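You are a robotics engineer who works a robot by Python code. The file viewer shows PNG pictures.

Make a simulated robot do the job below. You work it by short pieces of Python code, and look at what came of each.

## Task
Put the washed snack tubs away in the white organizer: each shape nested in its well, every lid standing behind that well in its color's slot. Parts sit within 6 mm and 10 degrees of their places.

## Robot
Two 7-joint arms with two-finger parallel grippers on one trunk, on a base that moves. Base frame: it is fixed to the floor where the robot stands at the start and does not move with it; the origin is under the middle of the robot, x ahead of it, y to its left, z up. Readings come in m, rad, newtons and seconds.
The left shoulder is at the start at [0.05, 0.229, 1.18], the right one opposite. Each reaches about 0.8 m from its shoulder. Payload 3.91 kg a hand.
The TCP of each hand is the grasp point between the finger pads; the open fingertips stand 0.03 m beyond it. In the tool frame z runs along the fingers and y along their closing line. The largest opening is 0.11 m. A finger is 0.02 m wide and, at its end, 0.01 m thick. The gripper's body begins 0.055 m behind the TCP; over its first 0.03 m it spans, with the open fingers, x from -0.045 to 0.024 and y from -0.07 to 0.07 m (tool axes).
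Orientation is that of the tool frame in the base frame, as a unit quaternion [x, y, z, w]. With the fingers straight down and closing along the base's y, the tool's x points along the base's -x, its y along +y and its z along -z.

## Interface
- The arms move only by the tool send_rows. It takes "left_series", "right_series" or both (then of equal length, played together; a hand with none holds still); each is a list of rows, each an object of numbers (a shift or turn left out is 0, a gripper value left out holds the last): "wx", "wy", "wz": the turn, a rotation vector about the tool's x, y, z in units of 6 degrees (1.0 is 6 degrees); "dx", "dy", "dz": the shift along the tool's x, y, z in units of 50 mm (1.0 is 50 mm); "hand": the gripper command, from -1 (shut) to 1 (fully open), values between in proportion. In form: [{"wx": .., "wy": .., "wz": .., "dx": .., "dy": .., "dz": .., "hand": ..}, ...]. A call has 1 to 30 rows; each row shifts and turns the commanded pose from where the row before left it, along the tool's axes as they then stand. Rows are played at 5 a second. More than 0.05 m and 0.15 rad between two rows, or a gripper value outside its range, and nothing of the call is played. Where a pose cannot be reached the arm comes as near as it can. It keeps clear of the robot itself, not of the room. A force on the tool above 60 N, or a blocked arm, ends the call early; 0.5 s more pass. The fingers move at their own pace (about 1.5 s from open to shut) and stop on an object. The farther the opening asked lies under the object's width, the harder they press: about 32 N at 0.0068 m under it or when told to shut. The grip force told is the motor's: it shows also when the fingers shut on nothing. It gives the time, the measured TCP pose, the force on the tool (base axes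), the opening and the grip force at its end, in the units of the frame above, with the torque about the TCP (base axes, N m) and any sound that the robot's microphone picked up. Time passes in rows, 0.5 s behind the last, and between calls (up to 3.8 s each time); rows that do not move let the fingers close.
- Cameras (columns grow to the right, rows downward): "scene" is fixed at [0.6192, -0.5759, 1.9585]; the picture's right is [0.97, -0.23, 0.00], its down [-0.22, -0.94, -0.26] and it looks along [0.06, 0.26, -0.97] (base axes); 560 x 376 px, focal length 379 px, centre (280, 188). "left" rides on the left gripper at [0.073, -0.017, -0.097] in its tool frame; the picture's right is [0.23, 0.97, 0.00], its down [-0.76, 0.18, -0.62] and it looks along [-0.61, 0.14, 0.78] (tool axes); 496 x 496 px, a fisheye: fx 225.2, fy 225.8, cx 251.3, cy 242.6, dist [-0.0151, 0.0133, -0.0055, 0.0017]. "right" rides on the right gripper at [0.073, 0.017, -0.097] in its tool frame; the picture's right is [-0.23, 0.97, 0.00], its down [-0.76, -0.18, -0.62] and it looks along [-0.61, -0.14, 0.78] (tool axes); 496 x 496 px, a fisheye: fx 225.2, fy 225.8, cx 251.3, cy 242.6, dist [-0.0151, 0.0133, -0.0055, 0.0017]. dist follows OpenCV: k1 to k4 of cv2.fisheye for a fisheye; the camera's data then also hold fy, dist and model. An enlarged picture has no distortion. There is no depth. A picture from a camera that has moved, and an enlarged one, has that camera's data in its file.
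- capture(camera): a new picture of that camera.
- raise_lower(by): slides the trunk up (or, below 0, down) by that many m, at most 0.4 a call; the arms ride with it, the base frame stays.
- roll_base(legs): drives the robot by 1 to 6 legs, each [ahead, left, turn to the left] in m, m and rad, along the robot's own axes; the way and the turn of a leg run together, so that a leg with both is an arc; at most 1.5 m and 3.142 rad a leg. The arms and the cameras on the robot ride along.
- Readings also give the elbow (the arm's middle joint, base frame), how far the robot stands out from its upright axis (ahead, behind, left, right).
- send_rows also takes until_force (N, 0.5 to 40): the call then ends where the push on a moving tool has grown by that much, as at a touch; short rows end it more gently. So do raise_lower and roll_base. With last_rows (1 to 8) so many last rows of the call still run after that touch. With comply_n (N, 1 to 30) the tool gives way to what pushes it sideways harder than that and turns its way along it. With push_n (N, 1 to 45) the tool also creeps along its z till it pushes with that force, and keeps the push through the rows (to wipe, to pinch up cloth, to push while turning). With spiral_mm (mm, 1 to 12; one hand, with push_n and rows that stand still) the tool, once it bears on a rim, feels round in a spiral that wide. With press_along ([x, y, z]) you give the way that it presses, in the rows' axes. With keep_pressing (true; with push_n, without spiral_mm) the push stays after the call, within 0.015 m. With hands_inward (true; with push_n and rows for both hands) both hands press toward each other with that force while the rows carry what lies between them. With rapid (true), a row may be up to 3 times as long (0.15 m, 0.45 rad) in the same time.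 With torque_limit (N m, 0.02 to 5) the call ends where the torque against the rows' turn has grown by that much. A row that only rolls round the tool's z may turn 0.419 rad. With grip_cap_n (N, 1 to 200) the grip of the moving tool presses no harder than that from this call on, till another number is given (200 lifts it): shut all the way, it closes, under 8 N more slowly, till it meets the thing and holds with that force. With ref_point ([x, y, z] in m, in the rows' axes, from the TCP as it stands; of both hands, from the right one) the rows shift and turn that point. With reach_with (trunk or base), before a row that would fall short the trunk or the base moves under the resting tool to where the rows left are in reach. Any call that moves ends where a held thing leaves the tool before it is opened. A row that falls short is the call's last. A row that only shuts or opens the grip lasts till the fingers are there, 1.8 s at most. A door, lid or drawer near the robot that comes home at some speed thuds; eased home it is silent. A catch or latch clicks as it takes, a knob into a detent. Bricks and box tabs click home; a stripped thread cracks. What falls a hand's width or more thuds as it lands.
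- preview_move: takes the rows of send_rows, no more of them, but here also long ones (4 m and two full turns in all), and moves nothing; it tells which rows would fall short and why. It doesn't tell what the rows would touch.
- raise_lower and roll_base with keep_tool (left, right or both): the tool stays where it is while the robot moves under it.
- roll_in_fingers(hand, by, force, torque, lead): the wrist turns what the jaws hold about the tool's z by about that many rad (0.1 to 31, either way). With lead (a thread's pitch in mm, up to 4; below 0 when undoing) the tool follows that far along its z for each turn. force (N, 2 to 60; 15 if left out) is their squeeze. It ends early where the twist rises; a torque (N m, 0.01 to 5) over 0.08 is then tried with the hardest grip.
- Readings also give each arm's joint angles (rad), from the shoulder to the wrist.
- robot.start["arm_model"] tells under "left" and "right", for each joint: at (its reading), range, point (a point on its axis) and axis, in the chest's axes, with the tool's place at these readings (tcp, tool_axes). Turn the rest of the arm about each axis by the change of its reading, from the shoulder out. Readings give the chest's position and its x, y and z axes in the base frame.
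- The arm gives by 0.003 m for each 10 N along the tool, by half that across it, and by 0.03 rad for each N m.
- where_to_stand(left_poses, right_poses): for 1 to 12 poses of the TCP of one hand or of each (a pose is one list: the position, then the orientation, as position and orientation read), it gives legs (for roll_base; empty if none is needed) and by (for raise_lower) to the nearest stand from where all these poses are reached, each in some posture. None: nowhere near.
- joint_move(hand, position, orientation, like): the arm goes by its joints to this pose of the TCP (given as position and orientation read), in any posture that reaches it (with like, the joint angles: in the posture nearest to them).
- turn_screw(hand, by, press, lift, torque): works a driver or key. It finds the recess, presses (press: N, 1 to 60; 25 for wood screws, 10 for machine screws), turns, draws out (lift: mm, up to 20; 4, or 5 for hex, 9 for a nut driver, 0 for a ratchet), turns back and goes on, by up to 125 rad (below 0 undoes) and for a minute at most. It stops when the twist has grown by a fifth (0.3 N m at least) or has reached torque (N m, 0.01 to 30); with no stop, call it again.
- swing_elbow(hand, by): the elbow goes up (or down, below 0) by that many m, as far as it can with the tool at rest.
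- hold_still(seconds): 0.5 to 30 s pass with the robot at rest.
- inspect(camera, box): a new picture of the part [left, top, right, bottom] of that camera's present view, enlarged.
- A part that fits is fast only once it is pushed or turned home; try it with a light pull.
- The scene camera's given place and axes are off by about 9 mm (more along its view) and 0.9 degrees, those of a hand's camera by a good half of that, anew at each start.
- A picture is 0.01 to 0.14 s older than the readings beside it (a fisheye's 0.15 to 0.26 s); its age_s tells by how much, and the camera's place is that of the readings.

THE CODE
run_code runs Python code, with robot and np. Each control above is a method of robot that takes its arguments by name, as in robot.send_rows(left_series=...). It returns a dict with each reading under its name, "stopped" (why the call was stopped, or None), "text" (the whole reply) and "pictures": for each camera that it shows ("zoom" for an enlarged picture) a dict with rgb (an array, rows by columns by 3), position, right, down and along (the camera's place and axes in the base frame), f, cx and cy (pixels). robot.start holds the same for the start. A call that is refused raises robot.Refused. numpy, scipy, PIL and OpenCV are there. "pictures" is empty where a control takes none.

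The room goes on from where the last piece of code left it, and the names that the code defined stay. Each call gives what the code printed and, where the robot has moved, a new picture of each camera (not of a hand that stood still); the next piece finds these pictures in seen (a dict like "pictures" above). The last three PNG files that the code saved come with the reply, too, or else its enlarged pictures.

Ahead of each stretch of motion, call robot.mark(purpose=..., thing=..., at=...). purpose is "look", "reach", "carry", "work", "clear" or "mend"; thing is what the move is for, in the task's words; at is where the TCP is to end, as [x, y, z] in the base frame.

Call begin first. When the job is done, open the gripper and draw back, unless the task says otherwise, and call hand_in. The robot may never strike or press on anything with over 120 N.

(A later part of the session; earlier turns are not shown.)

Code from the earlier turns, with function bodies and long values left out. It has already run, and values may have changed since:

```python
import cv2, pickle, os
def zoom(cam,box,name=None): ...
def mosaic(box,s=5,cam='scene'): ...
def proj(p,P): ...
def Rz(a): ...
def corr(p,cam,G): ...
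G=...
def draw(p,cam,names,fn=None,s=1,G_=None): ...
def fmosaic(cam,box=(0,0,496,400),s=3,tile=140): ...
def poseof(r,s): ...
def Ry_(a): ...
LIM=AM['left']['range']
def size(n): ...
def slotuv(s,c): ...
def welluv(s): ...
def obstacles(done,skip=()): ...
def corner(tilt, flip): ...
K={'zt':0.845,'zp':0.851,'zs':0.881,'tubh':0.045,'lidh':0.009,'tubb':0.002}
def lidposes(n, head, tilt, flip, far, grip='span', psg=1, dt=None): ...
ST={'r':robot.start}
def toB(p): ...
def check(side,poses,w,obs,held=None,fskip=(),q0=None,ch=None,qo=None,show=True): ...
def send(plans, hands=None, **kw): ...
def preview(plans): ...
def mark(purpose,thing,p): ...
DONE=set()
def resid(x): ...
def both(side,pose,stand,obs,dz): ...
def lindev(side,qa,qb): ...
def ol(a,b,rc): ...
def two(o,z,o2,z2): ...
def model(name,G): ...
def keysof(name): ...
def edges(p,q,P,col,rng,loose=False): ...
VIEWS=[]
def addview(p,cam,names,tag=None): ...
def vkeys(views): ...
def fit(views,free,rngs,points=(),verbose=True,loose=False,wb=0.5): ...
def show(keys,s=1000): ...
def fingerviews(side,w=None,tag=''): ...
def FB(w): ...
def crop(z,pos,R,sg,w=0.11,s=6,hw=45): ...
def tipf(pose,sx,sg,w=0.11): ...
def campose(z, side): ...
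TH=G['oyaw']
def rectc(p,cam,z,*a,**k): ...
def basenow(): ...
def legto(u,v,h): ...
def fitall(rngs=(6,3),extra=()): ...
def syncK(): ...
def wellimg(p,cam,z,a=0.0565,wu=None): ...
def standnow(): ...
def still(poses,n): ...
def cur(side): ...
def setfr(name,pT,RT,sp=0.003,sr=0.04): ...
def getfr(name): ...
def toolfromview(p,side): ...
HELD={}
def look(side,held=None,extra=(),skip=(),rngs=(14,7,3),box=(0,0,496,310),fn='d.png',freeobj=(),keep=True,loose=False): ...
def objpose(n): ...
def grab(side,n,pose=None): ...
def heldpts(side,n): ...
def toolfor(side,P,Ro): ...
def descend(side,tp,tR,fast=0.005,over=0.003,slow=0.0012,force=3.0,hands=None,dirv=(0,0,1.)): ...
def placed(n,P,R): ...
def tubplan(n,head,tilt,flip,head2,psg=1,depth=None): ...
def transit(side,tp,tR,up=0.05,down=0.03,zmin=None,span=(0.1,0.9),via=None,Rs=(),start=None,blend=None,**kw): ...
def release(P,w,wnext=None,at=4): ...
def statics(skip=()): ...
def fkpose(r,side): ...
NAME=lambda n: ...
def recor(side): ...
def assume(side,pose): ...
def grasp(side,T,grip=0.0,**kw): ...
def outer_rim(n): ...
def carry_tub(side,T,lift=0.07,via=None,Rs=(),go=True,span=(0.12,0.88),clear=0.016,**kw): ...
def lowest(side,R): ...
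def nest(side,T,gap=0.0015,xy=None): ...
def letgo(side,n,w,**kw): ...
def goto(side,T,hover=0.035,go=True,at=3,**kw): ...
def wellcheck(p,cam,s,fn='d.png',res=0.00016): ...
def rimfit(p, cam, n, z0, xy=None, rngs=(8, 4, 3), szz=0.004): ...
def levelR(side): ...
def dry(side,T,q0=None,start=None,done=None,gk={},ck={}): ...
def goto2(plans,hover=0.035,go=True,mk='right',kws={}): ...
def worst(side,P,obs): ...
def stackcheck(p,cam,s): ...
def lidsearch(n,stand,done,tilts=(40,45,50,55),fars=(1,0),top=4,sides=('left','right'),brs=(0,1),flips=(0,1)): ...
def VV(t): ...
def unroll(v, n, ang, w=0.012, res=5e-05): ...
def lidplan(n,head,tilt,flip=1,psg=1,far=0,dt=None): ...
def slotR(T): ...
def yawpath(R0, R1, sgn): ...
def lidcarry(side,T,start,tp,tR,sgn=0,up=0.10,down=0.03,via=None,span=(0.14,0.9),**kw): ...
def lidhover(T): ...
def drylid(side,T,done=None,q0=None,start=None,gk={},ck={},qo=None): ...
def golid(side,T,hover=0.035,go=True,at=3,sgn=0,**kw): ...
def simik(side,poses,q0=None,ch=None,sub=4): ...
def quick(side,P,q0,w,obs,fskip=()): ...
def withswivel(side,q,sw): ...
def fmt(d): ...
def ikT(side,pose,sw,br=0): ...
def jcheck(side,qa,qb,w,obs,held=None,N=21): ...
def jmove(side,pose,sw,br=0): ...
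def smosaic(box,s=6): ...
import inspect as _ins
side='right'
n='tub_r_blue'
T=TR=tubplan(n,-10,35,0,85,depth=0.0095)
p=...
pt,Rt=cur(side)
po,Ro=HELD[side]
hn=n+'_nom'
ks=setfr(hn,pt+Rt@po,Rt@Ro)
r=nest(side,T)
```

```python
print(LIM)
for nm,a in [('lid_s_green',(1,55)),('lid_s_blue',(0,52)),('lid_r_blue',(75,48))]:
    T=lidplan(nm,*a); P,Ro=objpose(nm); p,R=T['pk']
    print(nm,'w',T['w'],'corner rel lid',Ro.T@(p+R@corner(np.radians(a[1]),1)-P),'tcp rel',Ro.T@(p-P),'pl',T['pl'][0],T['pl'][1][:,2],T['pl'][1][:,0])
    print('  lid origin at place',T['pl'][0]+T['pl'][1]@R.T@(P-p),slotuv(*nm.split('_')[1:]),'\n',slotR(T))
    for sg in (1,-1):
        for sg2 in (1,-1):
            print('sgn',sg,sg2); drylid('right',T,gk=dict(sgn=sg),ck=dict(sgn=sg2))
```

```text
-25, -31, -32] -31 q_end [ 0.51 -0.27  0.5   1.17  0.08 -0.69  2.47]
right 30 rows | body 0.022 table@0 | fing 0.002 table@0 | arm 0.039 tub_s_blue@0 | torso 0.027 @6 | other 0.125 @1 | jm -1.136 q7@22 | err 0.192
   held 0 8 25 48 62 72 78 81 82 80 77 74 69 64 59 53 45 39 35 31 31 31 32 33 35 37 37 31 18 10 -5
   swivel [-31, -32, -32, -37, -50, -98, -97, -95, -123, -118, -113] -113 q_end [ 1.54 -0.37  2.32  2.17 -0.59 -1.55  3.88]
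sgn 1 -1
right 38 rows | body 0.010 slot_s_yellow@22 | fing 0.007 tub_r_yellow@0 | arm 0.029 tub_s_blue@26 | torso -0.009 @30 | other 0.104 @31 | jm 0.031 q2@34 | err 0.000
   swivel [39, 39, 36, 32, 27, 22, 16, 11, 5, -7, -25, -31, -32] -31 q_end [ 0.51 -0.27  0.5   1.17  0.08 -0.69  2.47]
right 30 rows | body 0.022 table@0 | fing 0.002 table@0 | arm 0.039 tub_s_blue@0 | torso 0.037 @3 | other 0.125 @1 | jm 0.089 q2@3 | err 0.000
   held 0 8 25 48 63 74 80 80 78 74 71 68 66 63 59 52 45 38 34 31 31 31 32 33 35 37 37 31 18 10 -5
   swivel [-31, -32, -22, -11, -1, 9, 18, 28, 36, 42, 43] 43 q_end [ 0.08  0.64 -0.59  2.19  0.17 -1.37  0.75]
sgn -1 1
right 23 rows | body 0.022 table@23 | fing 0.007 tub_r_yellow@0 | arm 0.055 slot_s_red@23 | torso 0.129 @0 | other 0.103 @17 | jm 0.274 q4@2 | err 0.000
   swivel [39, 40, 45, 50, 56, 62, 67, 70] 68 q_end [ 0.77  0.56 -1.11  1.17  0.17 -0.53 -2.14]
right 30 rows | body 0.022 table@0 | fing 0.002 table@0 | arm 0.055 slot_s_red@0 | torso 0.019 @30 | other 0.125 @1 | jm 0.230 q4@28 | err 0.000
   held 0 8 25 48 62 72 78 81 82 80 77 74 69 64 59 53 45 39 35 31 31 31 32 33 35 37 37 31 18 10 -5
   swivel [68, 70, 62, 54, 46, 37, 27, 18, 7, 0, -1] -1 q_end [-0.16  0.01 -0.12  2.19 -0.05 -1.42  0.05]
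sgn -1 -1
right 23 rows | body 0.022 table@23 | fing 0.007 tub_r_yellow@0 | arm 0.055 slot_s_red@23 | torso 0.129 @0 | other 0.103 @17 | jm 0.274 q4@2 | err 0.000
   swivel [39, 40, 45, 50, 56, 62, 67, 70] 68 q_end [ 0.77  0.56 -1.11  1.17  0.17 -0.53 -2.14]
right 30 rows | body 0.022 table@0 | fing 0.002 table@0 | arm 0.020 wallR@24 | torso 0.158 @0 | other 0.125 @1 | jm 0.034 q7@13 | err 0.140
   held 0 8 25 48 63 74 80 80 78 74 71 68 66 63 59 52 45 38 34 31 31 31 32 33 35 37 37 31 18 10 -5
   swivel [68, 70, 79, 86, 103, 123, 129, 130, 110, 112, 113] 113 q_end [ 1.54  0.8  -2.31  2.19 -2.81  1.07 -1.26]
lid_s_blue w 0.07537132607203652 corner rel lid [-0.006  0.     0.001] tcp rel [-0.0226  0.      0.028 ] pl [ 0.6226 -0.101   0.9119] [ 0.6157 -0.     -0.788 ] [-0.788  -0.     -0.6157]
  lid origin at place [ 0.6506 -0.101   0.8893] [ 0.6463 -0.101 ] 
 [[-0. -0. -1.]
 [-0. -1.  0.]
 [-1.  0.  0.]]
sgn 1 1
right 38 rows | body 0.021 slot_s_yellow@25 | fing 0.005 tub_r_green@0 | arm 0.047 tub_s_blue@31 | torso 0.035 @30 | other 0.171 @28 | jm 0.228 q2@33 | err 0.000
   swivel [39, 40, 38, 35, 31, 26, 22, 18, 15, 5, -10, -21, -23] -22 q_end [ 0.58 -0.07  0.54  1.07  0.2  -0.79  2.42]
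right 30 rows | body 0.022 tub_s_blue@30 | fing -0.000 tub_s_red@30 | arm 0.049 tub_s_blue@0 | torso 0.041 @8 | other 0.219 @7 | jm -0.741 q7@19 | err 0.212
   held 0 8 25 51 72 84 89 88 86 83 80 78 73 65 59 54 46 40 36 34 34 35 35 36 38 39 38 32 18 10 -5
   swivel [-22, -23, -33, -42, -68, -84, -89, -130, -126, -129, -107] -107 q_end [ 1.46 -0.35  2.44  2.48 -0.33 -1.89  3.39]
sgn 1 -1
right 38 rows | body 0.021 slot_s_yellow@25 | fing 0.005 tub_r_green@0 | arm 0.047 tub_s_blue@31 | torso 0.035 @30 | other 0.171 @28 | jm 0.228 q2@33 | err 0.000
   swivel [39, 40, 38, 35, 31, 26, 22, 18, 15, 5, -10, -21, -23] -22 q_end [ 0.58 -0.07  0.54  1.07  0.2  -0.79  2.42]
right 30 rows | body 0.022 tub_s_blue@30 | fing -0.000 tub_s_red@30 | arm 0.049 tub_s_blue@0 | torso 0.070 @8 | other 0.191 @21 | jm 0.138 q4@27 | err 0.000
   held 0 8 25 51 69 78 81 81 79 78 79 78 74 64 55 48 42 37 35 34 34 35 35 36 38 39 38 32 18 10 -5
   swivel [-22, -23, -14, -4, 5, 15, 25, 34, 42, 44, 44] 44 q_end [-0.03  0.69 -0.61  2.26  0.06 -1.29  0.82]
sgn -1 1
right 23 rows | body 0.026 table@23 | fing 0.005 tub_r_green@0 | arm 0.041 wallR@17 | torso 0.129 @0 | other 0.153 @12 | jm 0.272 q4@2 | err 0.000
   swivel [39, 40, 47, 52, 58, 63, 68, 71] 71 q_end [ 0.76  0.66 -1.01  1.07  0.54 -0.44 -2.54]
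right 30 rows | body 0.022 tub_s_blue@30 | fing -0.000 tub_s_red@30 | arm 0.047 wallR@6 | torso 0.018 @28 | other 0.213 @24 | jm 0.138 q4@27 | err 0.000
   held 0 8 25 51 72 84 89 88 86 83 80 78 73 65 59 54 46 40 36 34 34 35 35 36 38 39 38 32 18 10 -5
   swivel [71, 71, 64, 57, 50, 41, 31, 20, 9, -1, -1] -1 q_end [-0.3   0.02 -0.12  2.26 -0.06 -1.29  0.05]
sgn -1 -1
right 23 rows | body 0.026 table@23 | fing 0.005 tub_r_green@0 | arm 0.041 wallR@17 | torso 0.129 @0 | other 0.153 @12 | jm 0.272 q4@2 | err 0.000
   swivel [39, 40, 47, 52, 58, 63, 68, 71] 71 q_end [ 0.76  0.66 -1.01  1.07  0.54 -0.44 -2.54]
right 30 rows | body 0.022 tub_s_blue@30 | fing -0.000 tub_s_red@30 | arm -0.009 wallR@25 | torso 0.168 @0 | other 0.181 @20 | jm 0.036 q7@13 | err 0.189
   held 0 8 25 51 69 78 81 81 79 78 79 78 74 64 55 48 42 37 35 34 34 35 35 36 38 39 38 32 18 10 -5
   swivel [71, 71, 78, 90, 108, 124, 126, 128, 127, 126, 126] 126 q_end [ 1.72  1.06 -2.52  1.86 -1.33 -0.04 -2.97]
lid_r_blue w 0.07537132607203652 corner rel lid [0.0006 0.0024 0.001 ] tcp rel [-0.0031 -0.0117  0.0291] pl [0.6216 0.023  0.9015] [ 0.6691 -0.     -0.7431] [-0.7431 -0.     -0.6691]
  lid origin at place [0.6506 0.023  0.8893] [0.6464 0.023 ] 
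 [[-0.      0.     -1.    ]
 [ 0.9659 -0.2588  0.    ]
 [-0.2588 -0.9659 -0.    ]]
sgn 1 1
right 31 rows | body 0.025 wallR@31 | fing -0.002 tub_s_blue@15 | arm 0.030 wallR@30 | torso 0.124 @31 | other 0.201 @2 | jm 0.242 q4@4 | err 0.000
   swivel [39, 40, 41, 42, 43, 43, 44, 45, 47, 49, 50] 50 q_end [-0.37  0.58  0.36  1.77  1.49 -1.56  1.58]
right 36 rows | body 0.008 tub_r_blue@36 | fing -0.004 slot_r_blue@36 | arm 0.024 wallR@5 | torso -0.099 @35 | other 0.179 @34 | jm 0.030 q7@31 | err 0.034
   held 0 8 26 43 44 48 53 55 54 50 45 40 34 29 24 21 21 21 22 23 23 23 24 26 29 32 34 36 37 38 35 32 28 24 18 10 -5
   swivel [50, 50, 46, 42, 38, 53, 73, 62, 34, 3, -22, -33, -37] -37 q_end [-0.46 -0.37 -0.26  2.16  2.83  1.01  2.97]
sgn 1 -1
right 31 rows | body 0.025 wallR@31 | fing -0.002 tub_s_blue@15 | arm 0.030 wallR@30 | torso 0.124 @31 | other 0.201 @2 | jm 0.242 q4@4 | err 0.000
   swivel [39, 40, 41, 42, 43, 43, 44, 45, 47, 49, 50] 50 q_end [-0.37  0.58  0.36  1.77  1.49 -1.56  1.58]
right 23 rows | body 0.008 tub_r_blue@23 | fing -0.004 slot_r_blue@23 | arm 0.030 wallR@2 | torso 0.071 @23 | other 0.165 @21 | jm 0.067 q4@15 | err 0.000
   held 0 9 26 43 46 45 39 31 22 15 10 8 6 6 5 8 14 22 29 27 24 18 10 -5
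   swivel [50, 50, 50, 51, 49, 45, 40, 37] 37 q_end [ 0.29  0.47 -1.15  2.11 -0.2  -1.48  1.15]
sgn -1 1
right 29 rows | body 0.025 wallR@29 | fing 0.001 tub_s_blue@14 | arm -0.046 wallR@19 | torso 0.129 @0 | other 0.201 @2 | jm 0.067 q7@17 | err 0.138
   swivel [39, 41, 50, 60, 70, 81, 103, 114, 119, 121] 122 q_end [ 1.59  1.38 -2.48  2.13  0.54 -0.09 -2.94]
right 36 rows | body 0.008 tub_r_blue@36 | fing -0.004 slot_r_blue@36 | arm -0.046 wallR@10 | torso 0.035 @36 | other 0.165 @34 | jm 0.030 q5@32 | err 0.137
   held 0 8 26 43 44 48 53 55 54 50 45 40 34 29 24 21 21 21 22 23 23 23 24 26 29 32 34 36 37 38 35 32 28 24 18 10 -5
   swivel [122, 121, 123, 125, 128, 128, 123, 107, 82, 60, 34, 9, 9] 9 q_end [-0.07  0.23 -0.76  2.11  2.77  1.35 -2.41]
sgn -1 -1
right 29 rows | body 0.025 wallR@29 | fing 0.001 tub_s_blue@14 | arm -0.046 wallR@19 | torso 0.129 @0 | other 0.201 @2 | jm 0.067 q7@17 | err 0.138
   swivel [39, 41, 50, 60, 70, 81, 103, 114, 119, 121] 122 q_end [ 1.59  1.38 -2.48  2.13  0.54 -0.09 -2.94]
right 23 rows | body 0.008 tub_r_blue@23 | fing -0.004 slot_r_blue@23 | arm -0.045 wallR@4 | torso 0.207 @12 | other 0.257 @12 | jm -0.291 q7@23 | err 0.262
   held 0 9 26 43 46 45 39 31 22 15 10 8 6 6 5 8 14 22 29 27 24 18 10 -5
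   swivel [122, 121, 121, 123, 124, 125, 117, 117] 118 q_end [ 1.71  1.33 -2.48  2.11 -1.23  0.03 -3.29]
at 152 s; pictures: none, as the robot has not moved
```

```python
side='right'; n='lid_s_green'; T=TR=lidplan(n,1,55)
drylid('right',T,gk=dict(sgn=-1),ck=dict(sgn=1))
r=golid(side,T,sgn=-1,at=4)
if r is not None: p=look(side,freeobj=[n])
```

```text
right 23 rows | body 0.022 table@23 | fing 0.007 tub_r_yellow@0 | arm 0.055 slot_s_red@23 | torso 0.129 @0 | other 0.103 @17 | jm 0.274 q4@2 | err 0.000
   swivel [39, 40, 45, 50, 56, 62, 67, 70] 68 q_end [ 0.77  0.56 -1.11  1.17  0.17 -0.53 -2.14]
right 30 rows | body 0.022 table@0 | fing 0.002 table@0 | arm 0.055 slot_s_red@0 | torso 0.019 @30 | other 0.125 @1 | jm 0.230 q4@28 | err 0.000
   held 0 8 25 48 62 72 78 81 82 80 77 74 69 64 59 53 45 39 35 31 31 31 32 33 35 37 37 31 18 10 -5
   swivel [68, 70, 62, 54, 46, 37, 27, 18, 7, 0, -1] -1 q_end [-0.16  0.01 -0.12  2.19 -0.05 -1.42  0.05]
right 22 rows | body 0.048 tub_s_blue@0 | fing 0.007 tub_r_yellow@0 | arm 0.068 wallR@17 | torso 0.129 @0 | other 0.103 @17 | jm 0.274 q4@2 | err 0.000
   swivel [39, 40, 45, 50, 56, 62, 67, 70] 69 q_end [ 0.81  0.61 -1.12  1.28  0.24 -0.62 -2.17]
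  preview: every row is in reach
t 156.9 stopped: None chest [0.2573 0.1118 1.2692] ["right joints allow a turn about the tool's z of: [4.189, -2.269]"]
  right p [ 0.8954 -0.1566  0.9104] F [0.6, 0.4, -0.2] open 0.0873 grip 0.1 q [ 0.813  0.609 -1.134  1.276  0.243 -0.611 -2.162] sw 71 elbow [ 0.48   -0.2935  1.0938]
   off right [-1.9367  0.8926 -3.3559] mm [0.25 0.25 0.04] deg
v42(r) n340 0.34px; 
  tool [ 0.8974 -0.1552  0.9127] vs reading [1.9856 1.3738 2.2758] mm [ 0.08 -0.1   0.08] deg
at 157 s; pictures: scene, right, d.png
```

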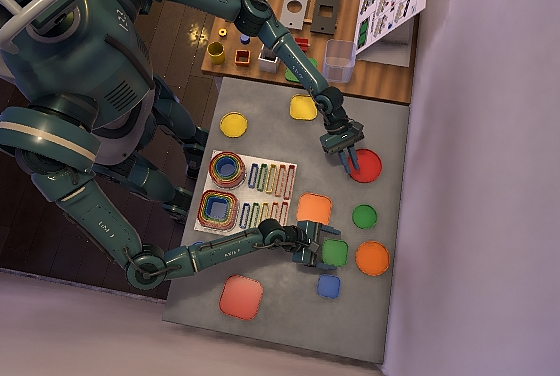

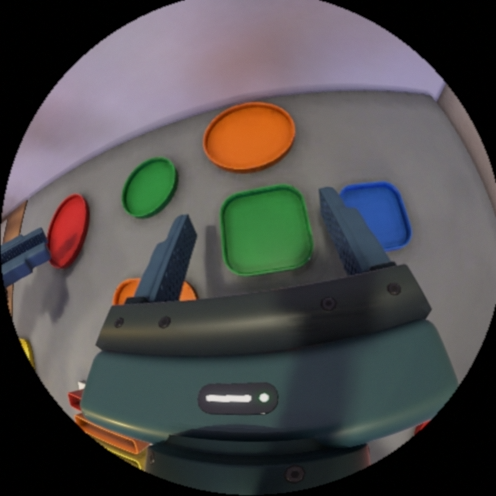

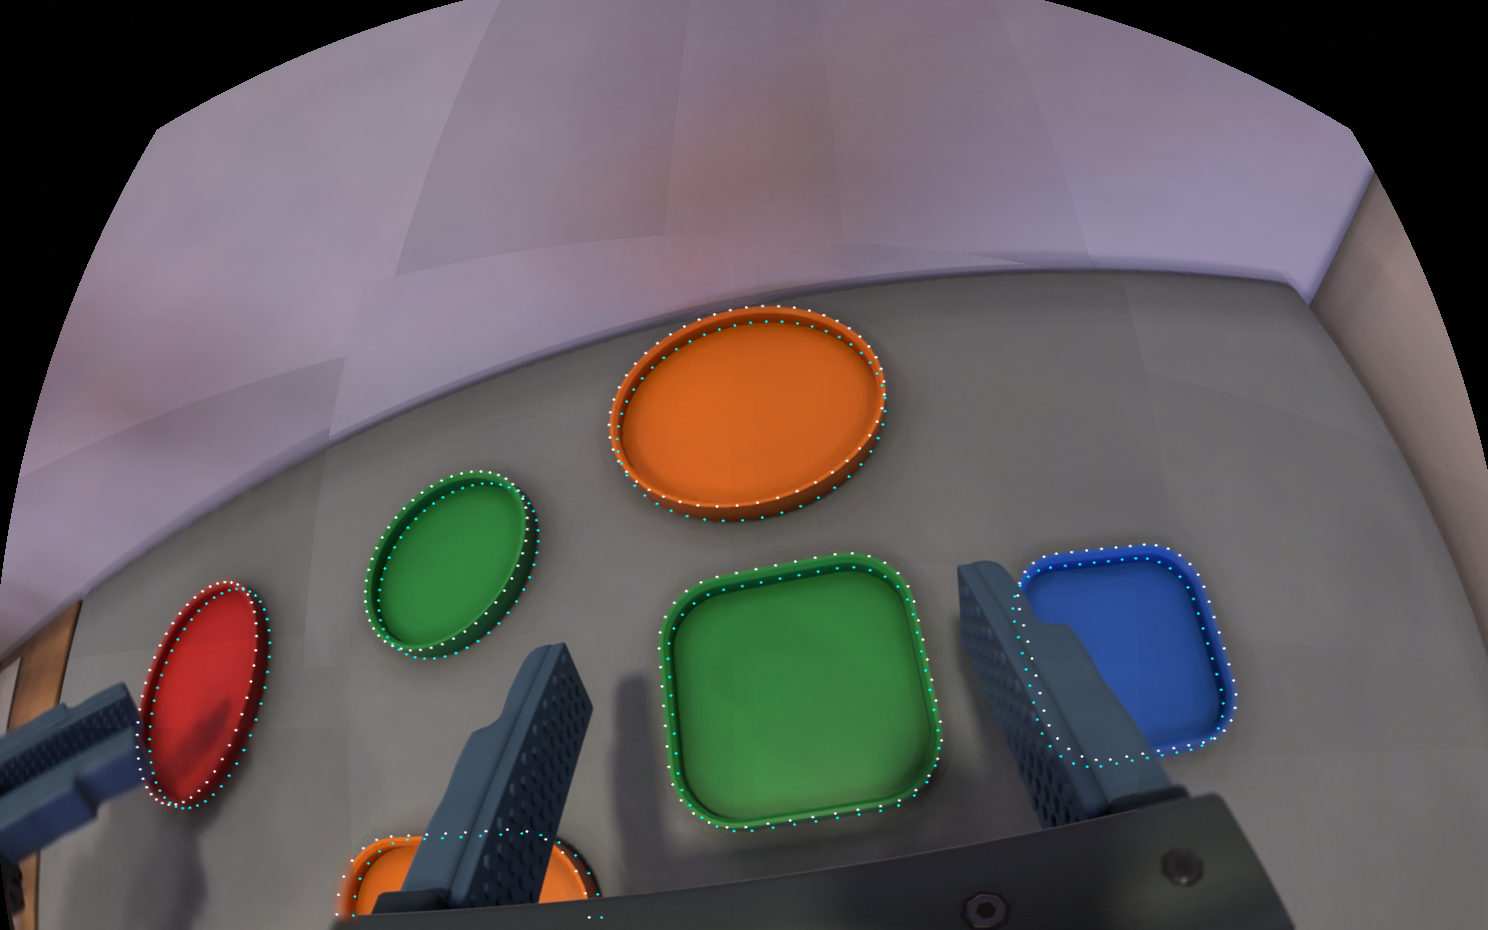

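```python
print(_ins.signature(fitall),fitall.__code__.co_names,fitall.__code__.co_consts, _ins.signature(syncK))
import time; t0=time.time(); G_old=dict(G); K_old=dict(K)
fitall()
print(time.time()-t0)
for k in G:
    if k in G_old and not k.startswith('v') and abs(G[k]-G_old[k])>0.0002: print(k,round(G_old[k]*1000,2),round(G[k]*1000,2))
print(K)
for p_,cam,_ in VIEWS[-12:]:
    v=p_.get('view')
    if cam!='scene': print(v,cam,np.array([G[v+'.t%d'%i] for i in range(3)])*1000,np.degrees([G[v+'.r%d'%i] for i in range(3)]))
```

```text
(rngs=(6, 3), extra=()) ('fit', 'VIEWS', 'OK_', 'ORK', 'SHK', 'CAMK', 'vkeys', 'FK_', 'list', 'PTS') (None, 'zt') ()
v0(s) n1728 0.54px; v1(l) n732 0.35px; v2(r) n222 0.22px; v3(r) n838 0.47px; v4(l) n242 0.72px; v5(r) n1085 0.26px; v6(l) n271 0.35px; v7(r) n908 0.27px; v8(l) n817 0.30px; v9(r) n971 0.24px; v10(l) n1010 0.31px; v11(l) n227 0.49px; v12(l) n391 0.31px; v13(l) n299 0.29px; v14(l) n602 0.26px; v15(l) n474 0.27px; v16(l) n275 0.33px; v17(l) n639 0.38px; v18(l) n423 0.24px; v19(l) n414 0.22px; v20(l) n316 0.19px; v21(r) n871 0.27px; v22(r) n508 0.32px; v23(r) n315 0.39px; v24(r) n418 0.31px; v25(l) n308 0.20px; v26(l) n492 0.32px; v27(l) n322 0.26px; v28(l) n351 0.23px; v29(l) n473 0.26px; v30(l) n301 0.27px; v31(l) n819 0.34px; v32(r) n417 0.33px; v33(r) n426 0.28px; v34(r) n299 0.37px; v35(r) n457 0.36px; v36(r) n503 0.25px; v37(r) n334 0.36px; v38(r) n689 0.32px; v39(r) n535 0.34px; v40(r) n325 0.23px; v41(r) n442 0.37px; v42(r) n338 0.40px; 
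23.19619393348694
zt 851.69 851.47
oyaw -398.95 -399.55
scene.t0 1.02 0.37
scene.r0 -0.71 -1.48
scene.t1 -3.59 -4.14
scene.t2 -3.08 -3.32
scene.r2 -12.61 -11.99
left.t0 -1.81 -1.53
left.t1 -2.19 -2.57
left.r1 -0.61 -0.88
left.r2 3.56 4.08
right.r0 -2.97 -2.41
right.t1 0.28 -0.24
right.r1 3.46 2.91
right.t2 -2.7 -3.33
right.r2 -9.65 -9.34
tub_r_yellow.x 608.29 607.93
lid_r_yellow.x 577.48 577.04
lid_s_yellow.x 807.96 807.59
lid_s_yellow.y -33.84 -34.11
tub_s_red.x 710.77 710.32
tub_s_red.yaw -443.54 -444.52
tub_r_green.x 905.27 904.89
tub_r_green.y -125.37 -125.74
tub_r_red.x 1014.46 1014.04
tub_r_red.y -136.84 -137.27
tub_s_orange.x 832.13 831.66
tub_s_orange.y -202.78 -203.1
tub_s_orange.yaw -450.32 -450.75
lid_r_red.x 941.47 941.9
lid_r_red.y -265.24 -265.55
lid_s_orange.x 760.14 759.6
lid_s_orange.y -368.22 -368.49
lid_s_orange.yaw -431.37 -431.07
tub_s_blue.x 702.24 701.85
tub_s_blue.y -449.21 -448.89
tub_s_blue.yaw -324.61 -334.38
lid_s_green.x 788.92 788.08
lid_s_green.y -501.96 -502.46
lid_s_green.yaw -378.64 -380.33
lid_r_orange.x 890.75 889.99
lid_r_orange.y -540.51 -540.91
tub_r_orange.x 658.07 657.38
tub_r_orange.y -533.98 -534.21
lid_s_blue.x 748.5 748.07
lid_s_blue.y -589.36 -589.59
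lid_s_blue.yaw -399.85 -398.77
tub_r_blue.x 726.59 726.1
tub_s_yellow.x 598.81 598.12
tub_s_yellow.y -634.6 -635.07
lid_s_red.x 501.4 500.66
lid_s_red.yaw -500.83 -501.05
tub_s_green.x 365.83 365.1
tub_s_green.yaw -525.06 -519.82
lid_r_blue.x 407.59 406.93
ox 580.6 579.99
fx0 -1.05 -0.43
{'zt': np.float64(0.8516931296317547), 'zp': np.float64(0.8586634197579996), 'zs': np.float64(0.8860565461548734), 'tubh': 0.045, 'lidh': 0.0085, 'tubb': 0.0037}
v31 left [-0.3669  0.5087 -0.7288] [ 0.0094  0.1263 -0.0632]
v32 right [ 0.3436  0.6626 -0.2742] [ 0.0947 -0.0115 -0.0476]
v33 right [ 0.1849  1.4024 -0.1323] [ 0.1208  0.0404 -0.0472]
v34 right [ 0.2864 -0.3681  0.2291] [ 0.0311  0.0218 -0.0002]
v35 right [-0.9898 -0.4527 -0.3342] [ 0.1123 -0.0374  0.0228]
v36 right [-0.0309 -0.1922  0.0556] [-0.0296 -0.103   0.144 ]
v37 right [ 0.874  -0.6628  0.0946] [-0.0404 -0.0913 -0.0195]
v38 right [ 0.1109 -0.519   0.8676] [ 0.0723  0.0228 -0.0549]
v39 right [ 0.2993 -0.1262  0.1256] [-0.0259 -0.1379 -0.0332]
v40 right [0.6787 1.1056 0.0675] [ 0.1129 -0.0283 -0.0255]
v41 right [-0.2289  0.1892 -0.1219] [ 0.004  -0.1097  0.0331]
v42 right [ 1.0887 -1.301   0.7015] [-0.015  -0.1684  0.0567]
at 157 s; pictures: none, as the robot has not moved
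```

```python
syncK(); recor('right'); print(K)
src13='''
def lidtouch(side,T):
    n=T['n']; T.update(lidplan(n,*T['args'])); tp,tR=T['pk']; p0,R0=cur(side); pr,Rr=poseof(ST['r'],side); T['off']=(p0-Rz(-TH)@pr,R0@(Rz(-TH)@Rr).T)
    mark('reach',NAME(n),tp)
    zfloor=0.001 if T['grip']=='span' else 0.0
    T['touch']=tp-[0,0,zfloor]
    r=descend(side,T['touch'],tR,fast=0.003,over=0.003,slow=0.0012,force=2.5)
    p,R=cur(side); print('   by camera offset: ',(p+T['off'][0]-T['touch'])*1000); return r
def lidclose(side,T,up=0.0005):
    p,R=cur(side); tp,tR=T['pk']
    r=send({side:[(p,R),(p+[0,0,up],R),(p+[0,0,up],R)]},{side:{1:0.0}})
    pose=(T['touch']+[0,0,up],tR); assume(side,pose); grab(side,T['n'],pose); print('   opening',r[side+'_opening'],'lid',2*size(T['n'])[0]); return r
'''
exec(src13)
r=lidtouch(side,T)
```

```text
{'zt': np.float64(0.8514662943317995), 'zp': np.float64(0.8584589828620166), 'zs': np.float64(0.8859587214187634), 'tubh': 0.045, 'lidh': 0.0085, 'tubb': 0.0037}
t 159.7 stopped: None chest [0.2571 0.1118 1.2692] ["right joints allow a turn about the tool's z of: [4.189, -2.269]"]
  right p [ 0.8962 -0.1577  0.8756] F [0.5, -0.6, 1.5] open 0.0873 grip 0.1 q [ 0.773  0.55  -1.127  1.155  0.154 -0.532 -2.121] sw 69 elbow [ 0.4816 -0.2744  1.0812]
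   off right [-0.824   0.13    1.5842] mm [-0.22  0.26 -0.13] deg
   to target (reading) [-0.824   0.13   -1.4158]
   by camera offset:  [ 0.4754  0.7955 -0.2405]
at 160 s; pictures: scene, right
```

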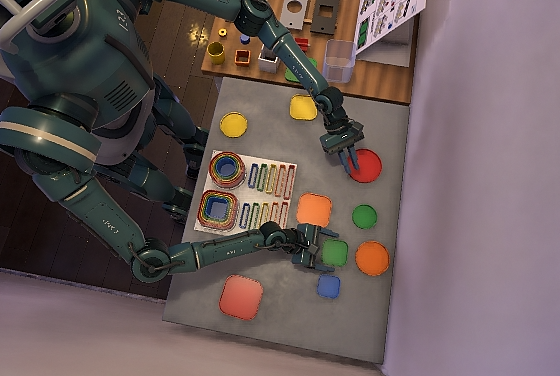

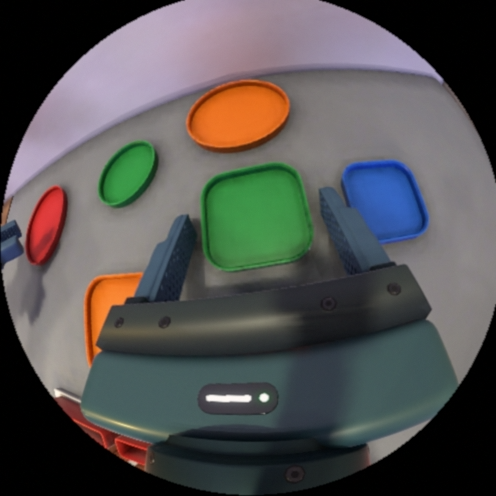

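```python
p=look(side,freeobj=[n],keep=False)
pt,Rt=cur(side); print('corner height',(pt+Rt@corner(np.radians(55),1))[2]-K['zt'], (pt-T['touch'])*1000)
print(robot.hold_still(seconds=0.5)['right_wrist_force'])
```

```text
v43(r) n357 0.22px; 
  tool [ 0.8974 -0.1582  0.8766] vs reading [ 1.2621 -0.5486  1.0254] mm [ 0.03 -0.03 -0.02] deg
corner height -0.00046285141368962446 [ 0.4381 -0.4186 -0.3904]
[0.5, -1.0, 2.5]
at 160 s; pictures: scene, d.png
```

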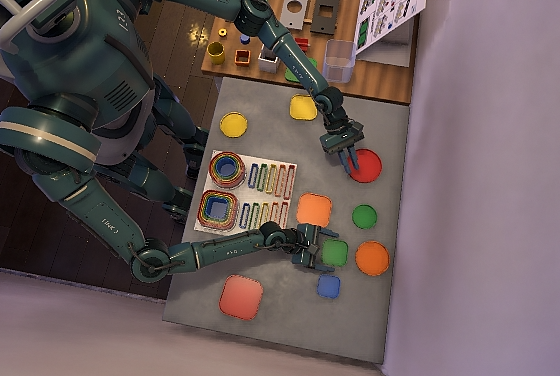

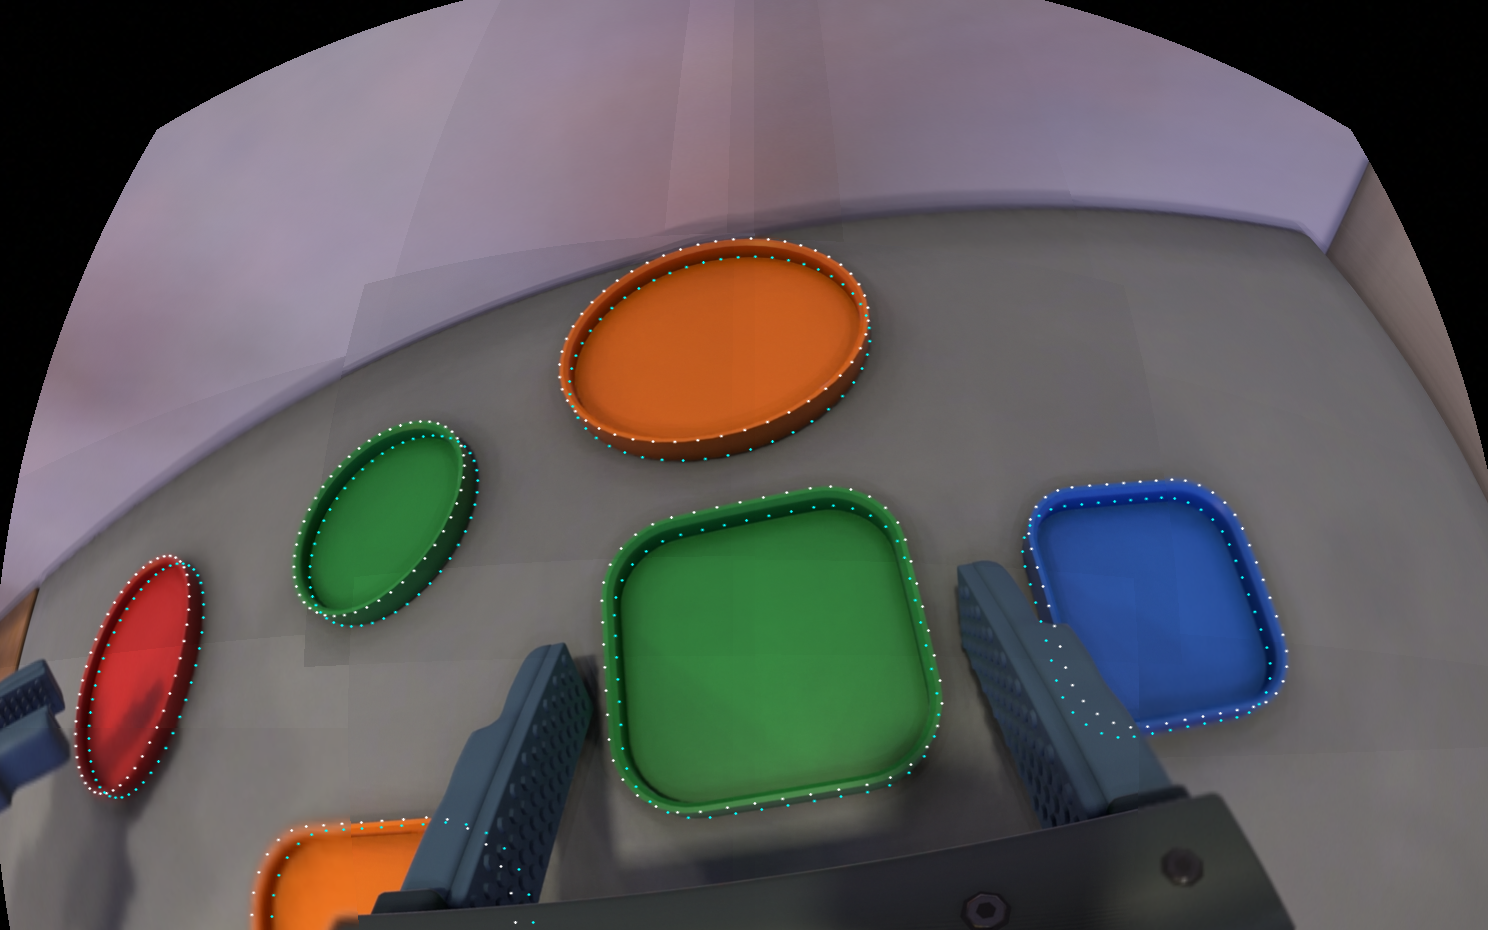

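```python
pr0=Rz(-TH)@poseof(ST['r'],side)[0]
r=lidclose(side,T,up=0.0015)
print((Rz(-TH)@poseof(ST['r'],side)[0]-pr0)*1000)
p=look(side,held=n,keep=False)
```

```text
t 161.4 stopped: None chest [0.2573 0.1118 1.2692] ["right joints allow a turn about the tool's z of: [4.189, -2.269]"]
  right p [ 0.8962 -0.1581  0.8755] F [0.7, 0.2, 0.8] open 0.0727 grip 31.9 q [ 0.771  0.553 -1.127  1.161  0.15  -0.538 -2.119] sw 70 elbow [ 0.4802 -0.2806  1.08  ]
   off right [-1.1991  0.1411 -2.6254] mm [-0.33 -0.03 -0.14] deg
   opening 0.0727 lid 0.07350025057580435
[ 0.063  -0.4075 -0.1   ]
v43(r) n287 0.33px; 
  tool [ 0.8968 -0.1584  0.8768] vs reading [ 0.5512 -0.3243  1.334 ] mm [ 0.11 -0.03  0.04] deg
v43(r) n58 0.11px; 
  held: change [ 0.1231 -0.1228  1.884 ] mm [ 0.03 -0.51  0.07] deg; sd [ 0.2  0.1  0.4  7.1 16.6  5.7] 
  at [ 0.9215 -0.158   0.8516] normal [-0.0061  0.0064  1.    ] xaxis [0.9999 0.0162 0.006 ]
at 161 s; pictures: scene, right, d.png
```

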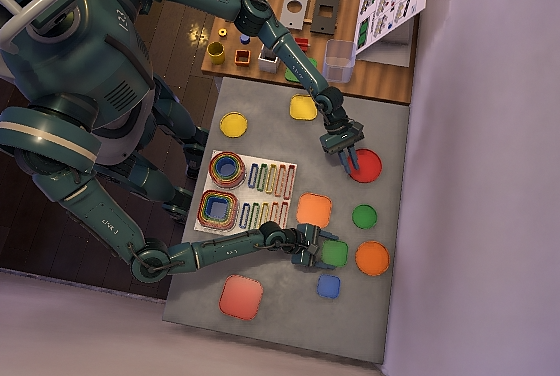

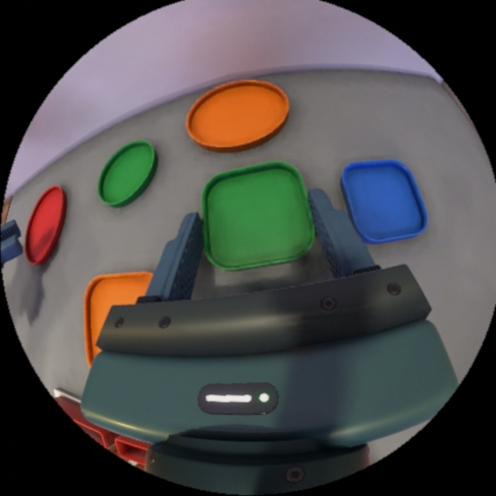

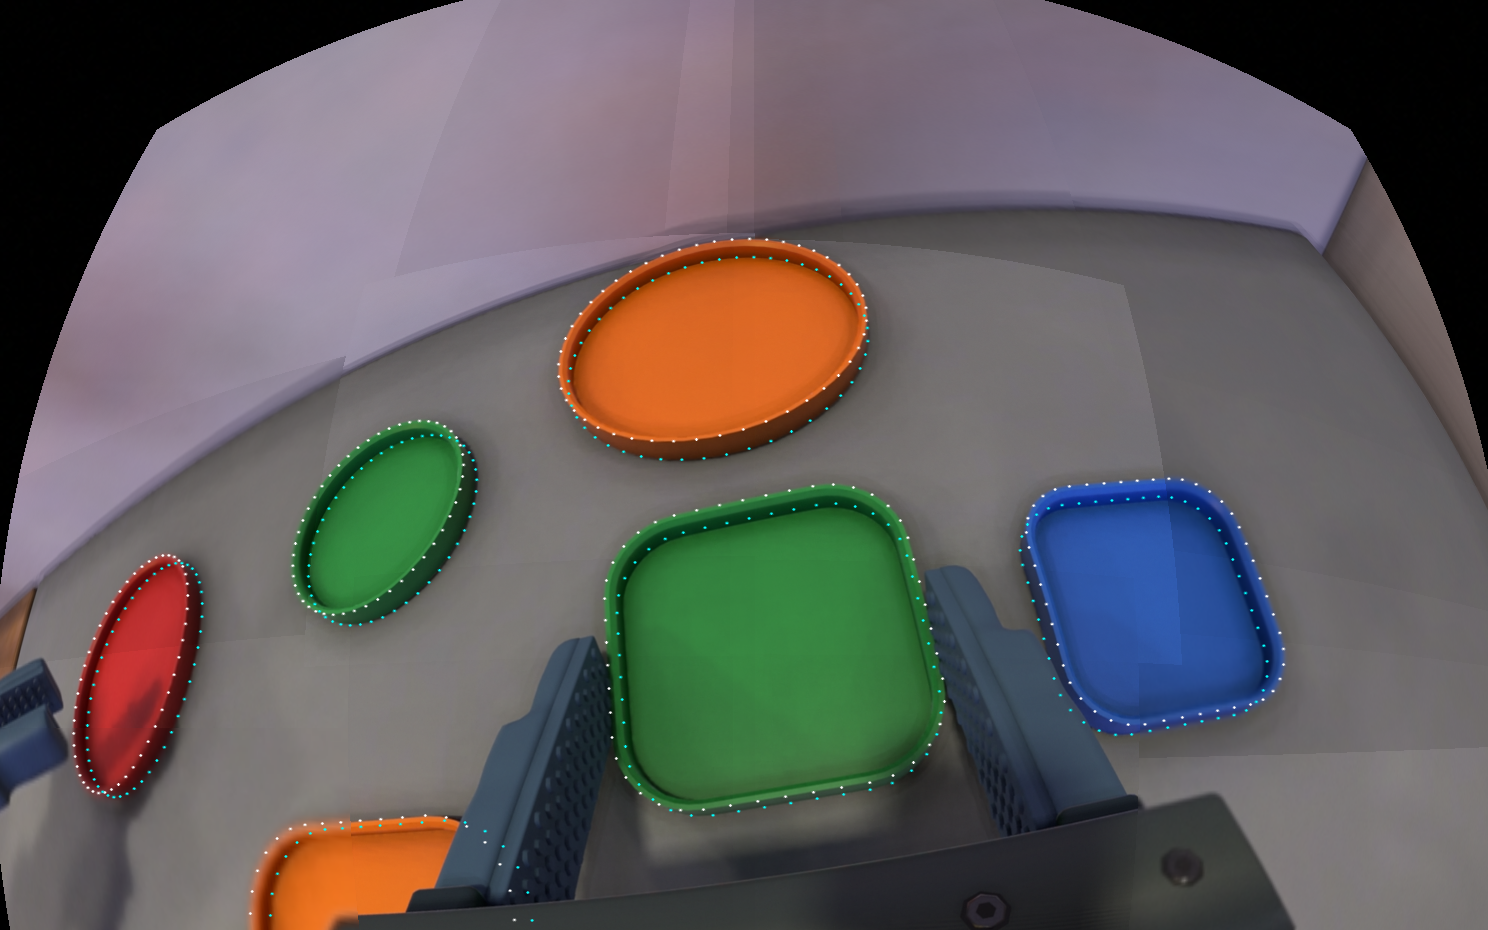

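```python
src14='''
def flatheld(side):
    pt,Rt=cur(side); po,Ro=HELD[side]; P=pt+Rt@po; R=Rt@Ro
    P[2]=K['zt']; R=Rz(np.arctan2(R[1,0],R[0,0])); HELD[side]=(Rt.T@(P-pt),Rt.T@R)
def lidtarget(side,T,h=0.0,du=0.0,dv=0.0,lean=0.0):
    # tool pose with the lid h over its seat; du toward +u; lean: top toward +u (rad), about the bottom edge
    n=T['n']; a,rc=size(n); Q=Rz(G['oyaw']-TH); Rn=T['pl'][1]@HELD[side][1]
    sg=1 if T['far'] else -1; z=np.array([sg,0,0.])
    if n[4]=='s':
        x=max([np.array(v,float) for v in ([0,1,0],[0,-1,0],[0,0,1],[0,0,-1])],key=lambda v:v@Rn[:,0])
    else:
        x=Rn[:,0]-z*(Rn[:,0]@z); x/=np.linalg.norm(x)
    L=Ry_(lean); Ro=Q@L@np.c_[x,np.cross(z,x),z]
    P=np.r_[slotuv(*n.split('_')[1:]),K['zp']+h]+Q@(np.array([du,dv,0])+L@(np.array([0,0,a])-z*K['lidh']/2))
    return toolfor(side,P,Ro)
def carry_lid(side,T,go=True,h=0.010,**kw):
    n=T['n']; tp,tR=lidtarget(side,T,K['zs']-K['zp']+h)
    P=lidcarry(side,T,cur(side),tp,tR,**kw)
    check(side,P+[lidtarget(side,T)],ST['r'][side+'_opening'],obstacles(DONE,[n]),held=heldpts(side,n))
    if preview({side:P})!='every row is in reach' or not go: return None
    mark('carry',NAME(n),lidtarget(side,T)[0])
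    return send({side:still(P,3)})
def lidstate(n,P,R):
    a,rc=size(n); Q=Rz(G['oyaw']-TH); S=np.r_[slotuv(*n.split('_')[1:]),K['zp']]
    C=Q.T@(P+R[:,2]*K['lidh']/2-S); nz=Q.T@R[:,2]; nz=nz*np.sign(nz[0]); lean=np.arctan2(-nz[2],nz[0]); yaw=np.arctan2(nz[1],nz[0])
    s='%s: centre du %.1f dv %.1f dz %.1f mm | lean %.1f yaw %.1f deg | foot du %.1f'%(n,C[0]*1e3,C[1]*1e3,(C[2]-a)*1e3,np.degrees(lean),np.degrees(yaw),(C[0]-a*np.sin(lean))*1e3)
    if n[4]=='s':
        x=Q.T@R[:,0]; s+=' | roll %.1f'%((np.degrees(np.arctan2(x[2],x[1]))+45)%90-45)
    print(s); return C,lean,yaw
def heldstate(side,n):
    pt,Rt=cur(side); po,Ro=HELD[side]; return lidstate(n,pt+Rt@po,Rt@Ro)
'''
exec(src14)
flatheld(side); H0=HELD[side]
r=carry_lid(side,T,sgn=1)
if r is not None:
    heldstate(side,n); p=look(side,held=n); heldstate(side,n)
```

```text
right 30 rows | body 0.020 table@0 | fing -0.000 table@0 | arm 0.051 slot_s_red@0 | torso 0.027 @30 | other 0.125 @2 | jm 0.231 q4@28 | err 0.000
   held 0 8 25 47 61 71 77 81 82 80 77 75 69 64 59 52 45 39 34 31 30 30 31 33 35 36 36 31 18 10 -5
   swivel [69, 70, 62, 55, 47, 38, 29, 19, 9, 1, 0] 0 q_end [-0.15  0.03 -0.13  2.19 -0.03 -1.42  0.07]
  preview: every row is in reach
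t 168.1 stopped: None chest [0.2573 0.1118 1.269 ] ["right joints allow a turn about the tool's z of: [0.0, -5.061]"]
  right p [ 0.6517 -0.1016  0.9556] F [-0.2, 0.5, -0.4] open 0.0727 grip 31.4 q [-0.099 -0.017 -0.106  2.262 -0.042 -1.546  0.014] sw -2 elbow [ 0.2844 -0.1115  0.9604]
   off right [-0.4818 -0.2277 -1.8141] mm [-0.07 -0.29  0.36] deg
lid_s_green: centre du -0.4 dv -0.1 dz 35.8 mm | lean -0.3 yaw 0.4 deg | foot du -0.2 | roll -0.1
v43(r) n418 0.44px; 
  tool [ 0.652  -0.1022  0.9556] vs reading [ 0.3484 -0.6216  0.0088] mm [-0.03  0.06 -0.02] deg
v43(r) n12 0.80px; 
  held: change [0.9081 0.155  0.9251] mm [-0.5   0.24  0.89] deg; sd [ 0.3  0.4  1.9 38.2 38.8 22.7] 
  at [ 0.6766 -0.1023  0.9301] normal [-0.9999 -0.0137 -0.0079] xaxis [ 0.0081 -0.0172 -0.9998]
lid_s_green: centre du -1.0 dv -1.0 dz 34.8 mm | lean -0.5 yaw 0.8 deg | foot du -0.7 | roll -1.0
at 168 s; pictures: scene, right, d.png
```

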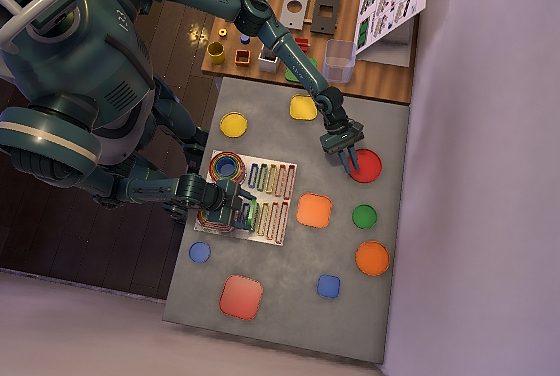

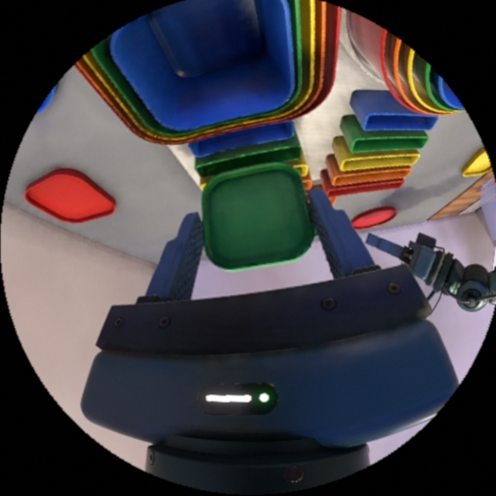

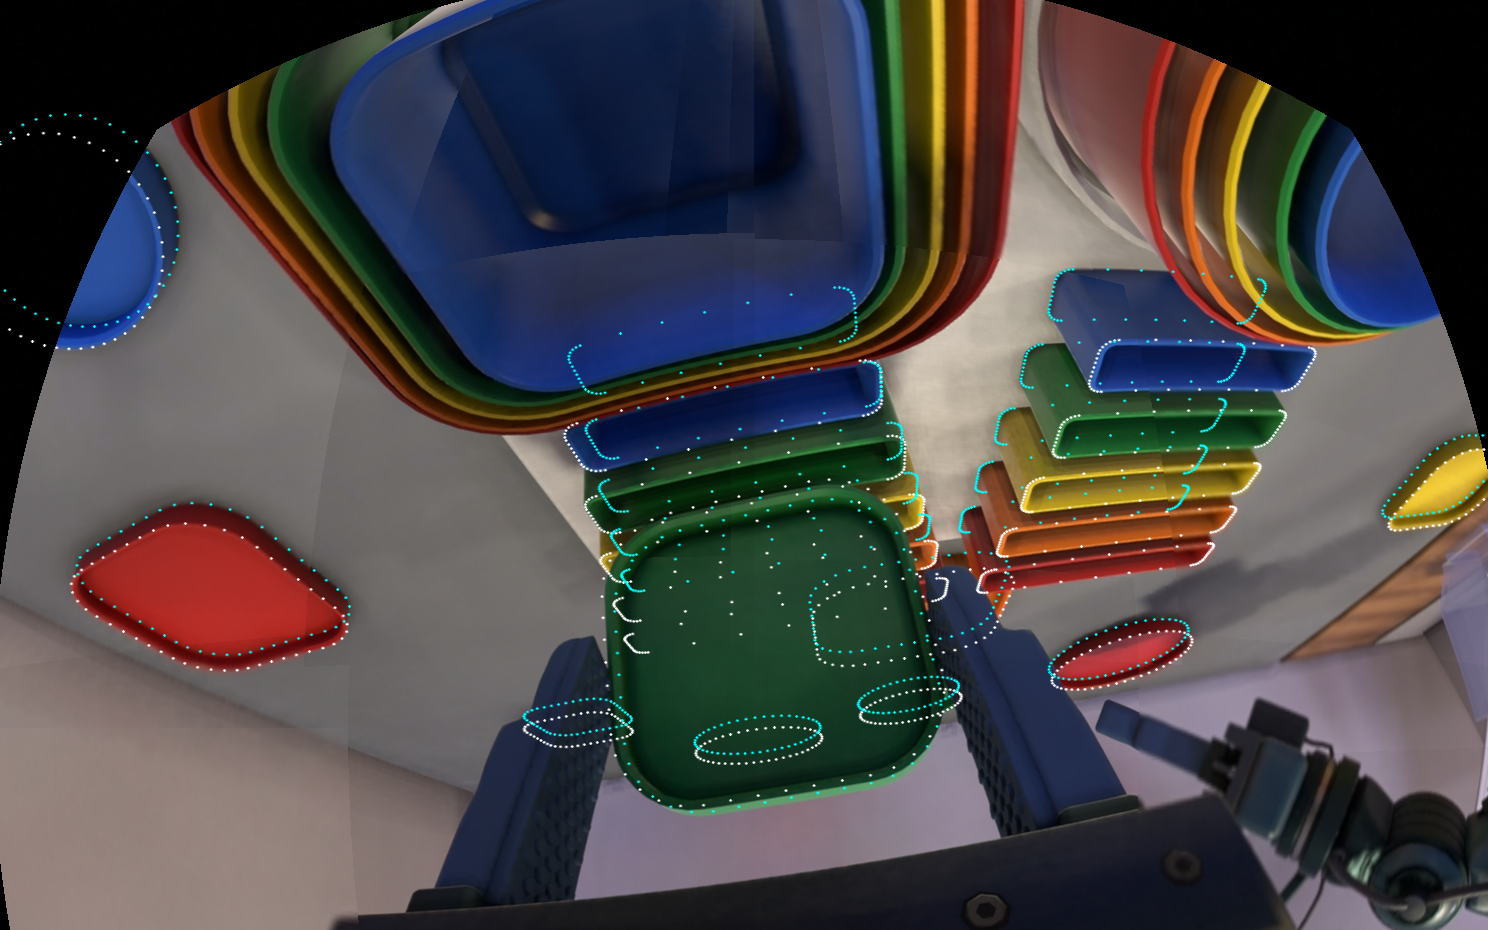

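```python
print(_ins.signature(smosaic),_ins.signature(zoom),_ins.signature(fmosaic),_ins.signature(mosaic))
src15='''
from PIL import Image
def szoom(P,half=26):
    # enlarged scene picture round the table-frame point P
    s0=SC0; q=corr(s0,'scene',G); c=proj(q,toB(P)[None])[0]
    box=[int(round(x)) for x in (c[0]-half*1.49,c[1]-half,c[0]+half*1.49,c[1]+half)]
    return robot.inspect(camera='scene',box=box)['pictures']['zoom']
def overlay(p,cam,names,s=1,box=None,r=1):
    im=np.array(p['rgb']); im=cv2.resize(im,None,fx=s,fy=s,interpolation=cv2.INTER_CUBIC); q=corr(p,cam,G)
    for n in names:
        P=model(n,G); U=(proj(q,P)+0.5)*s-0.5
        for i,x in enumerate(U):
            if np.isfinite(x).all() and abs(x).max()<1e4: cv2.circle(im,(int(round(x[0]*16)),int(round(x[1]*16))),int(r*16),(255,255,255) if i<len(U)//2 else (0,255,255),-1,cv2.LINE_AA,4)
    if box: im=im[int(box[1]*s):int(box[3]*s),int(box[0]*s):int(box[2]*s)]
    return im
def hcat(ims):
    h=max(i.shape[0] for i in ims); return np.hstack([np.pad(i,((0,h-i.shape[0]),(0,0),(0,0))) for i in ims])
def heldcheck(side,n,p,fn='h.png'):
    pt,Rt=cur(side); po,Ro=HELD[side]; hn=n+'_h'; setfr(hn,pt+Rt@po,Rt@Ro); heldstate(side,n)
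    U=proj(corr(p,side,G),model(hn,G)); c=(U.min(0)+U.max(0))/2; hw=max(np.ptp(U,axis=0))/2+70
    box=(max(c[0]-hw,0),max(c[1]-hw,0),c[0]+hw,c[1]+hw); a=overlay(p,side,[hn],s=760/(2*hw),box=box,r=1.3)
    z=szoom(pt+Rt@po,30); b=overlay(z,'scene',[hn,'slot'+n[3:]],s=760/z['rgb'].shape[0],r=1.0); w=b.shape[1]; b=b[:,w//2-380:w//2+380]
    Image.fromarray(hcat([a,b])).save(fn)
'''
exec(src15)
SC0=robot.capture(camera='scene')['pictures']['scene']
HELD[side]=H0
heldcheck(side,n,p)
```

```text
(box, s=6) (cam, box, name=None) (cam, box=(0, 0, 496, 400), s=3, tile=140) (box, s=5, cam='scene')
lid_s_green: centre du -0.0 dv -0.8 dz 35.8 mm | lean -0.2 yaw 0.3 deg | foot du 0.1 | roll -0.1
at 168 s; pictures: h.png
```

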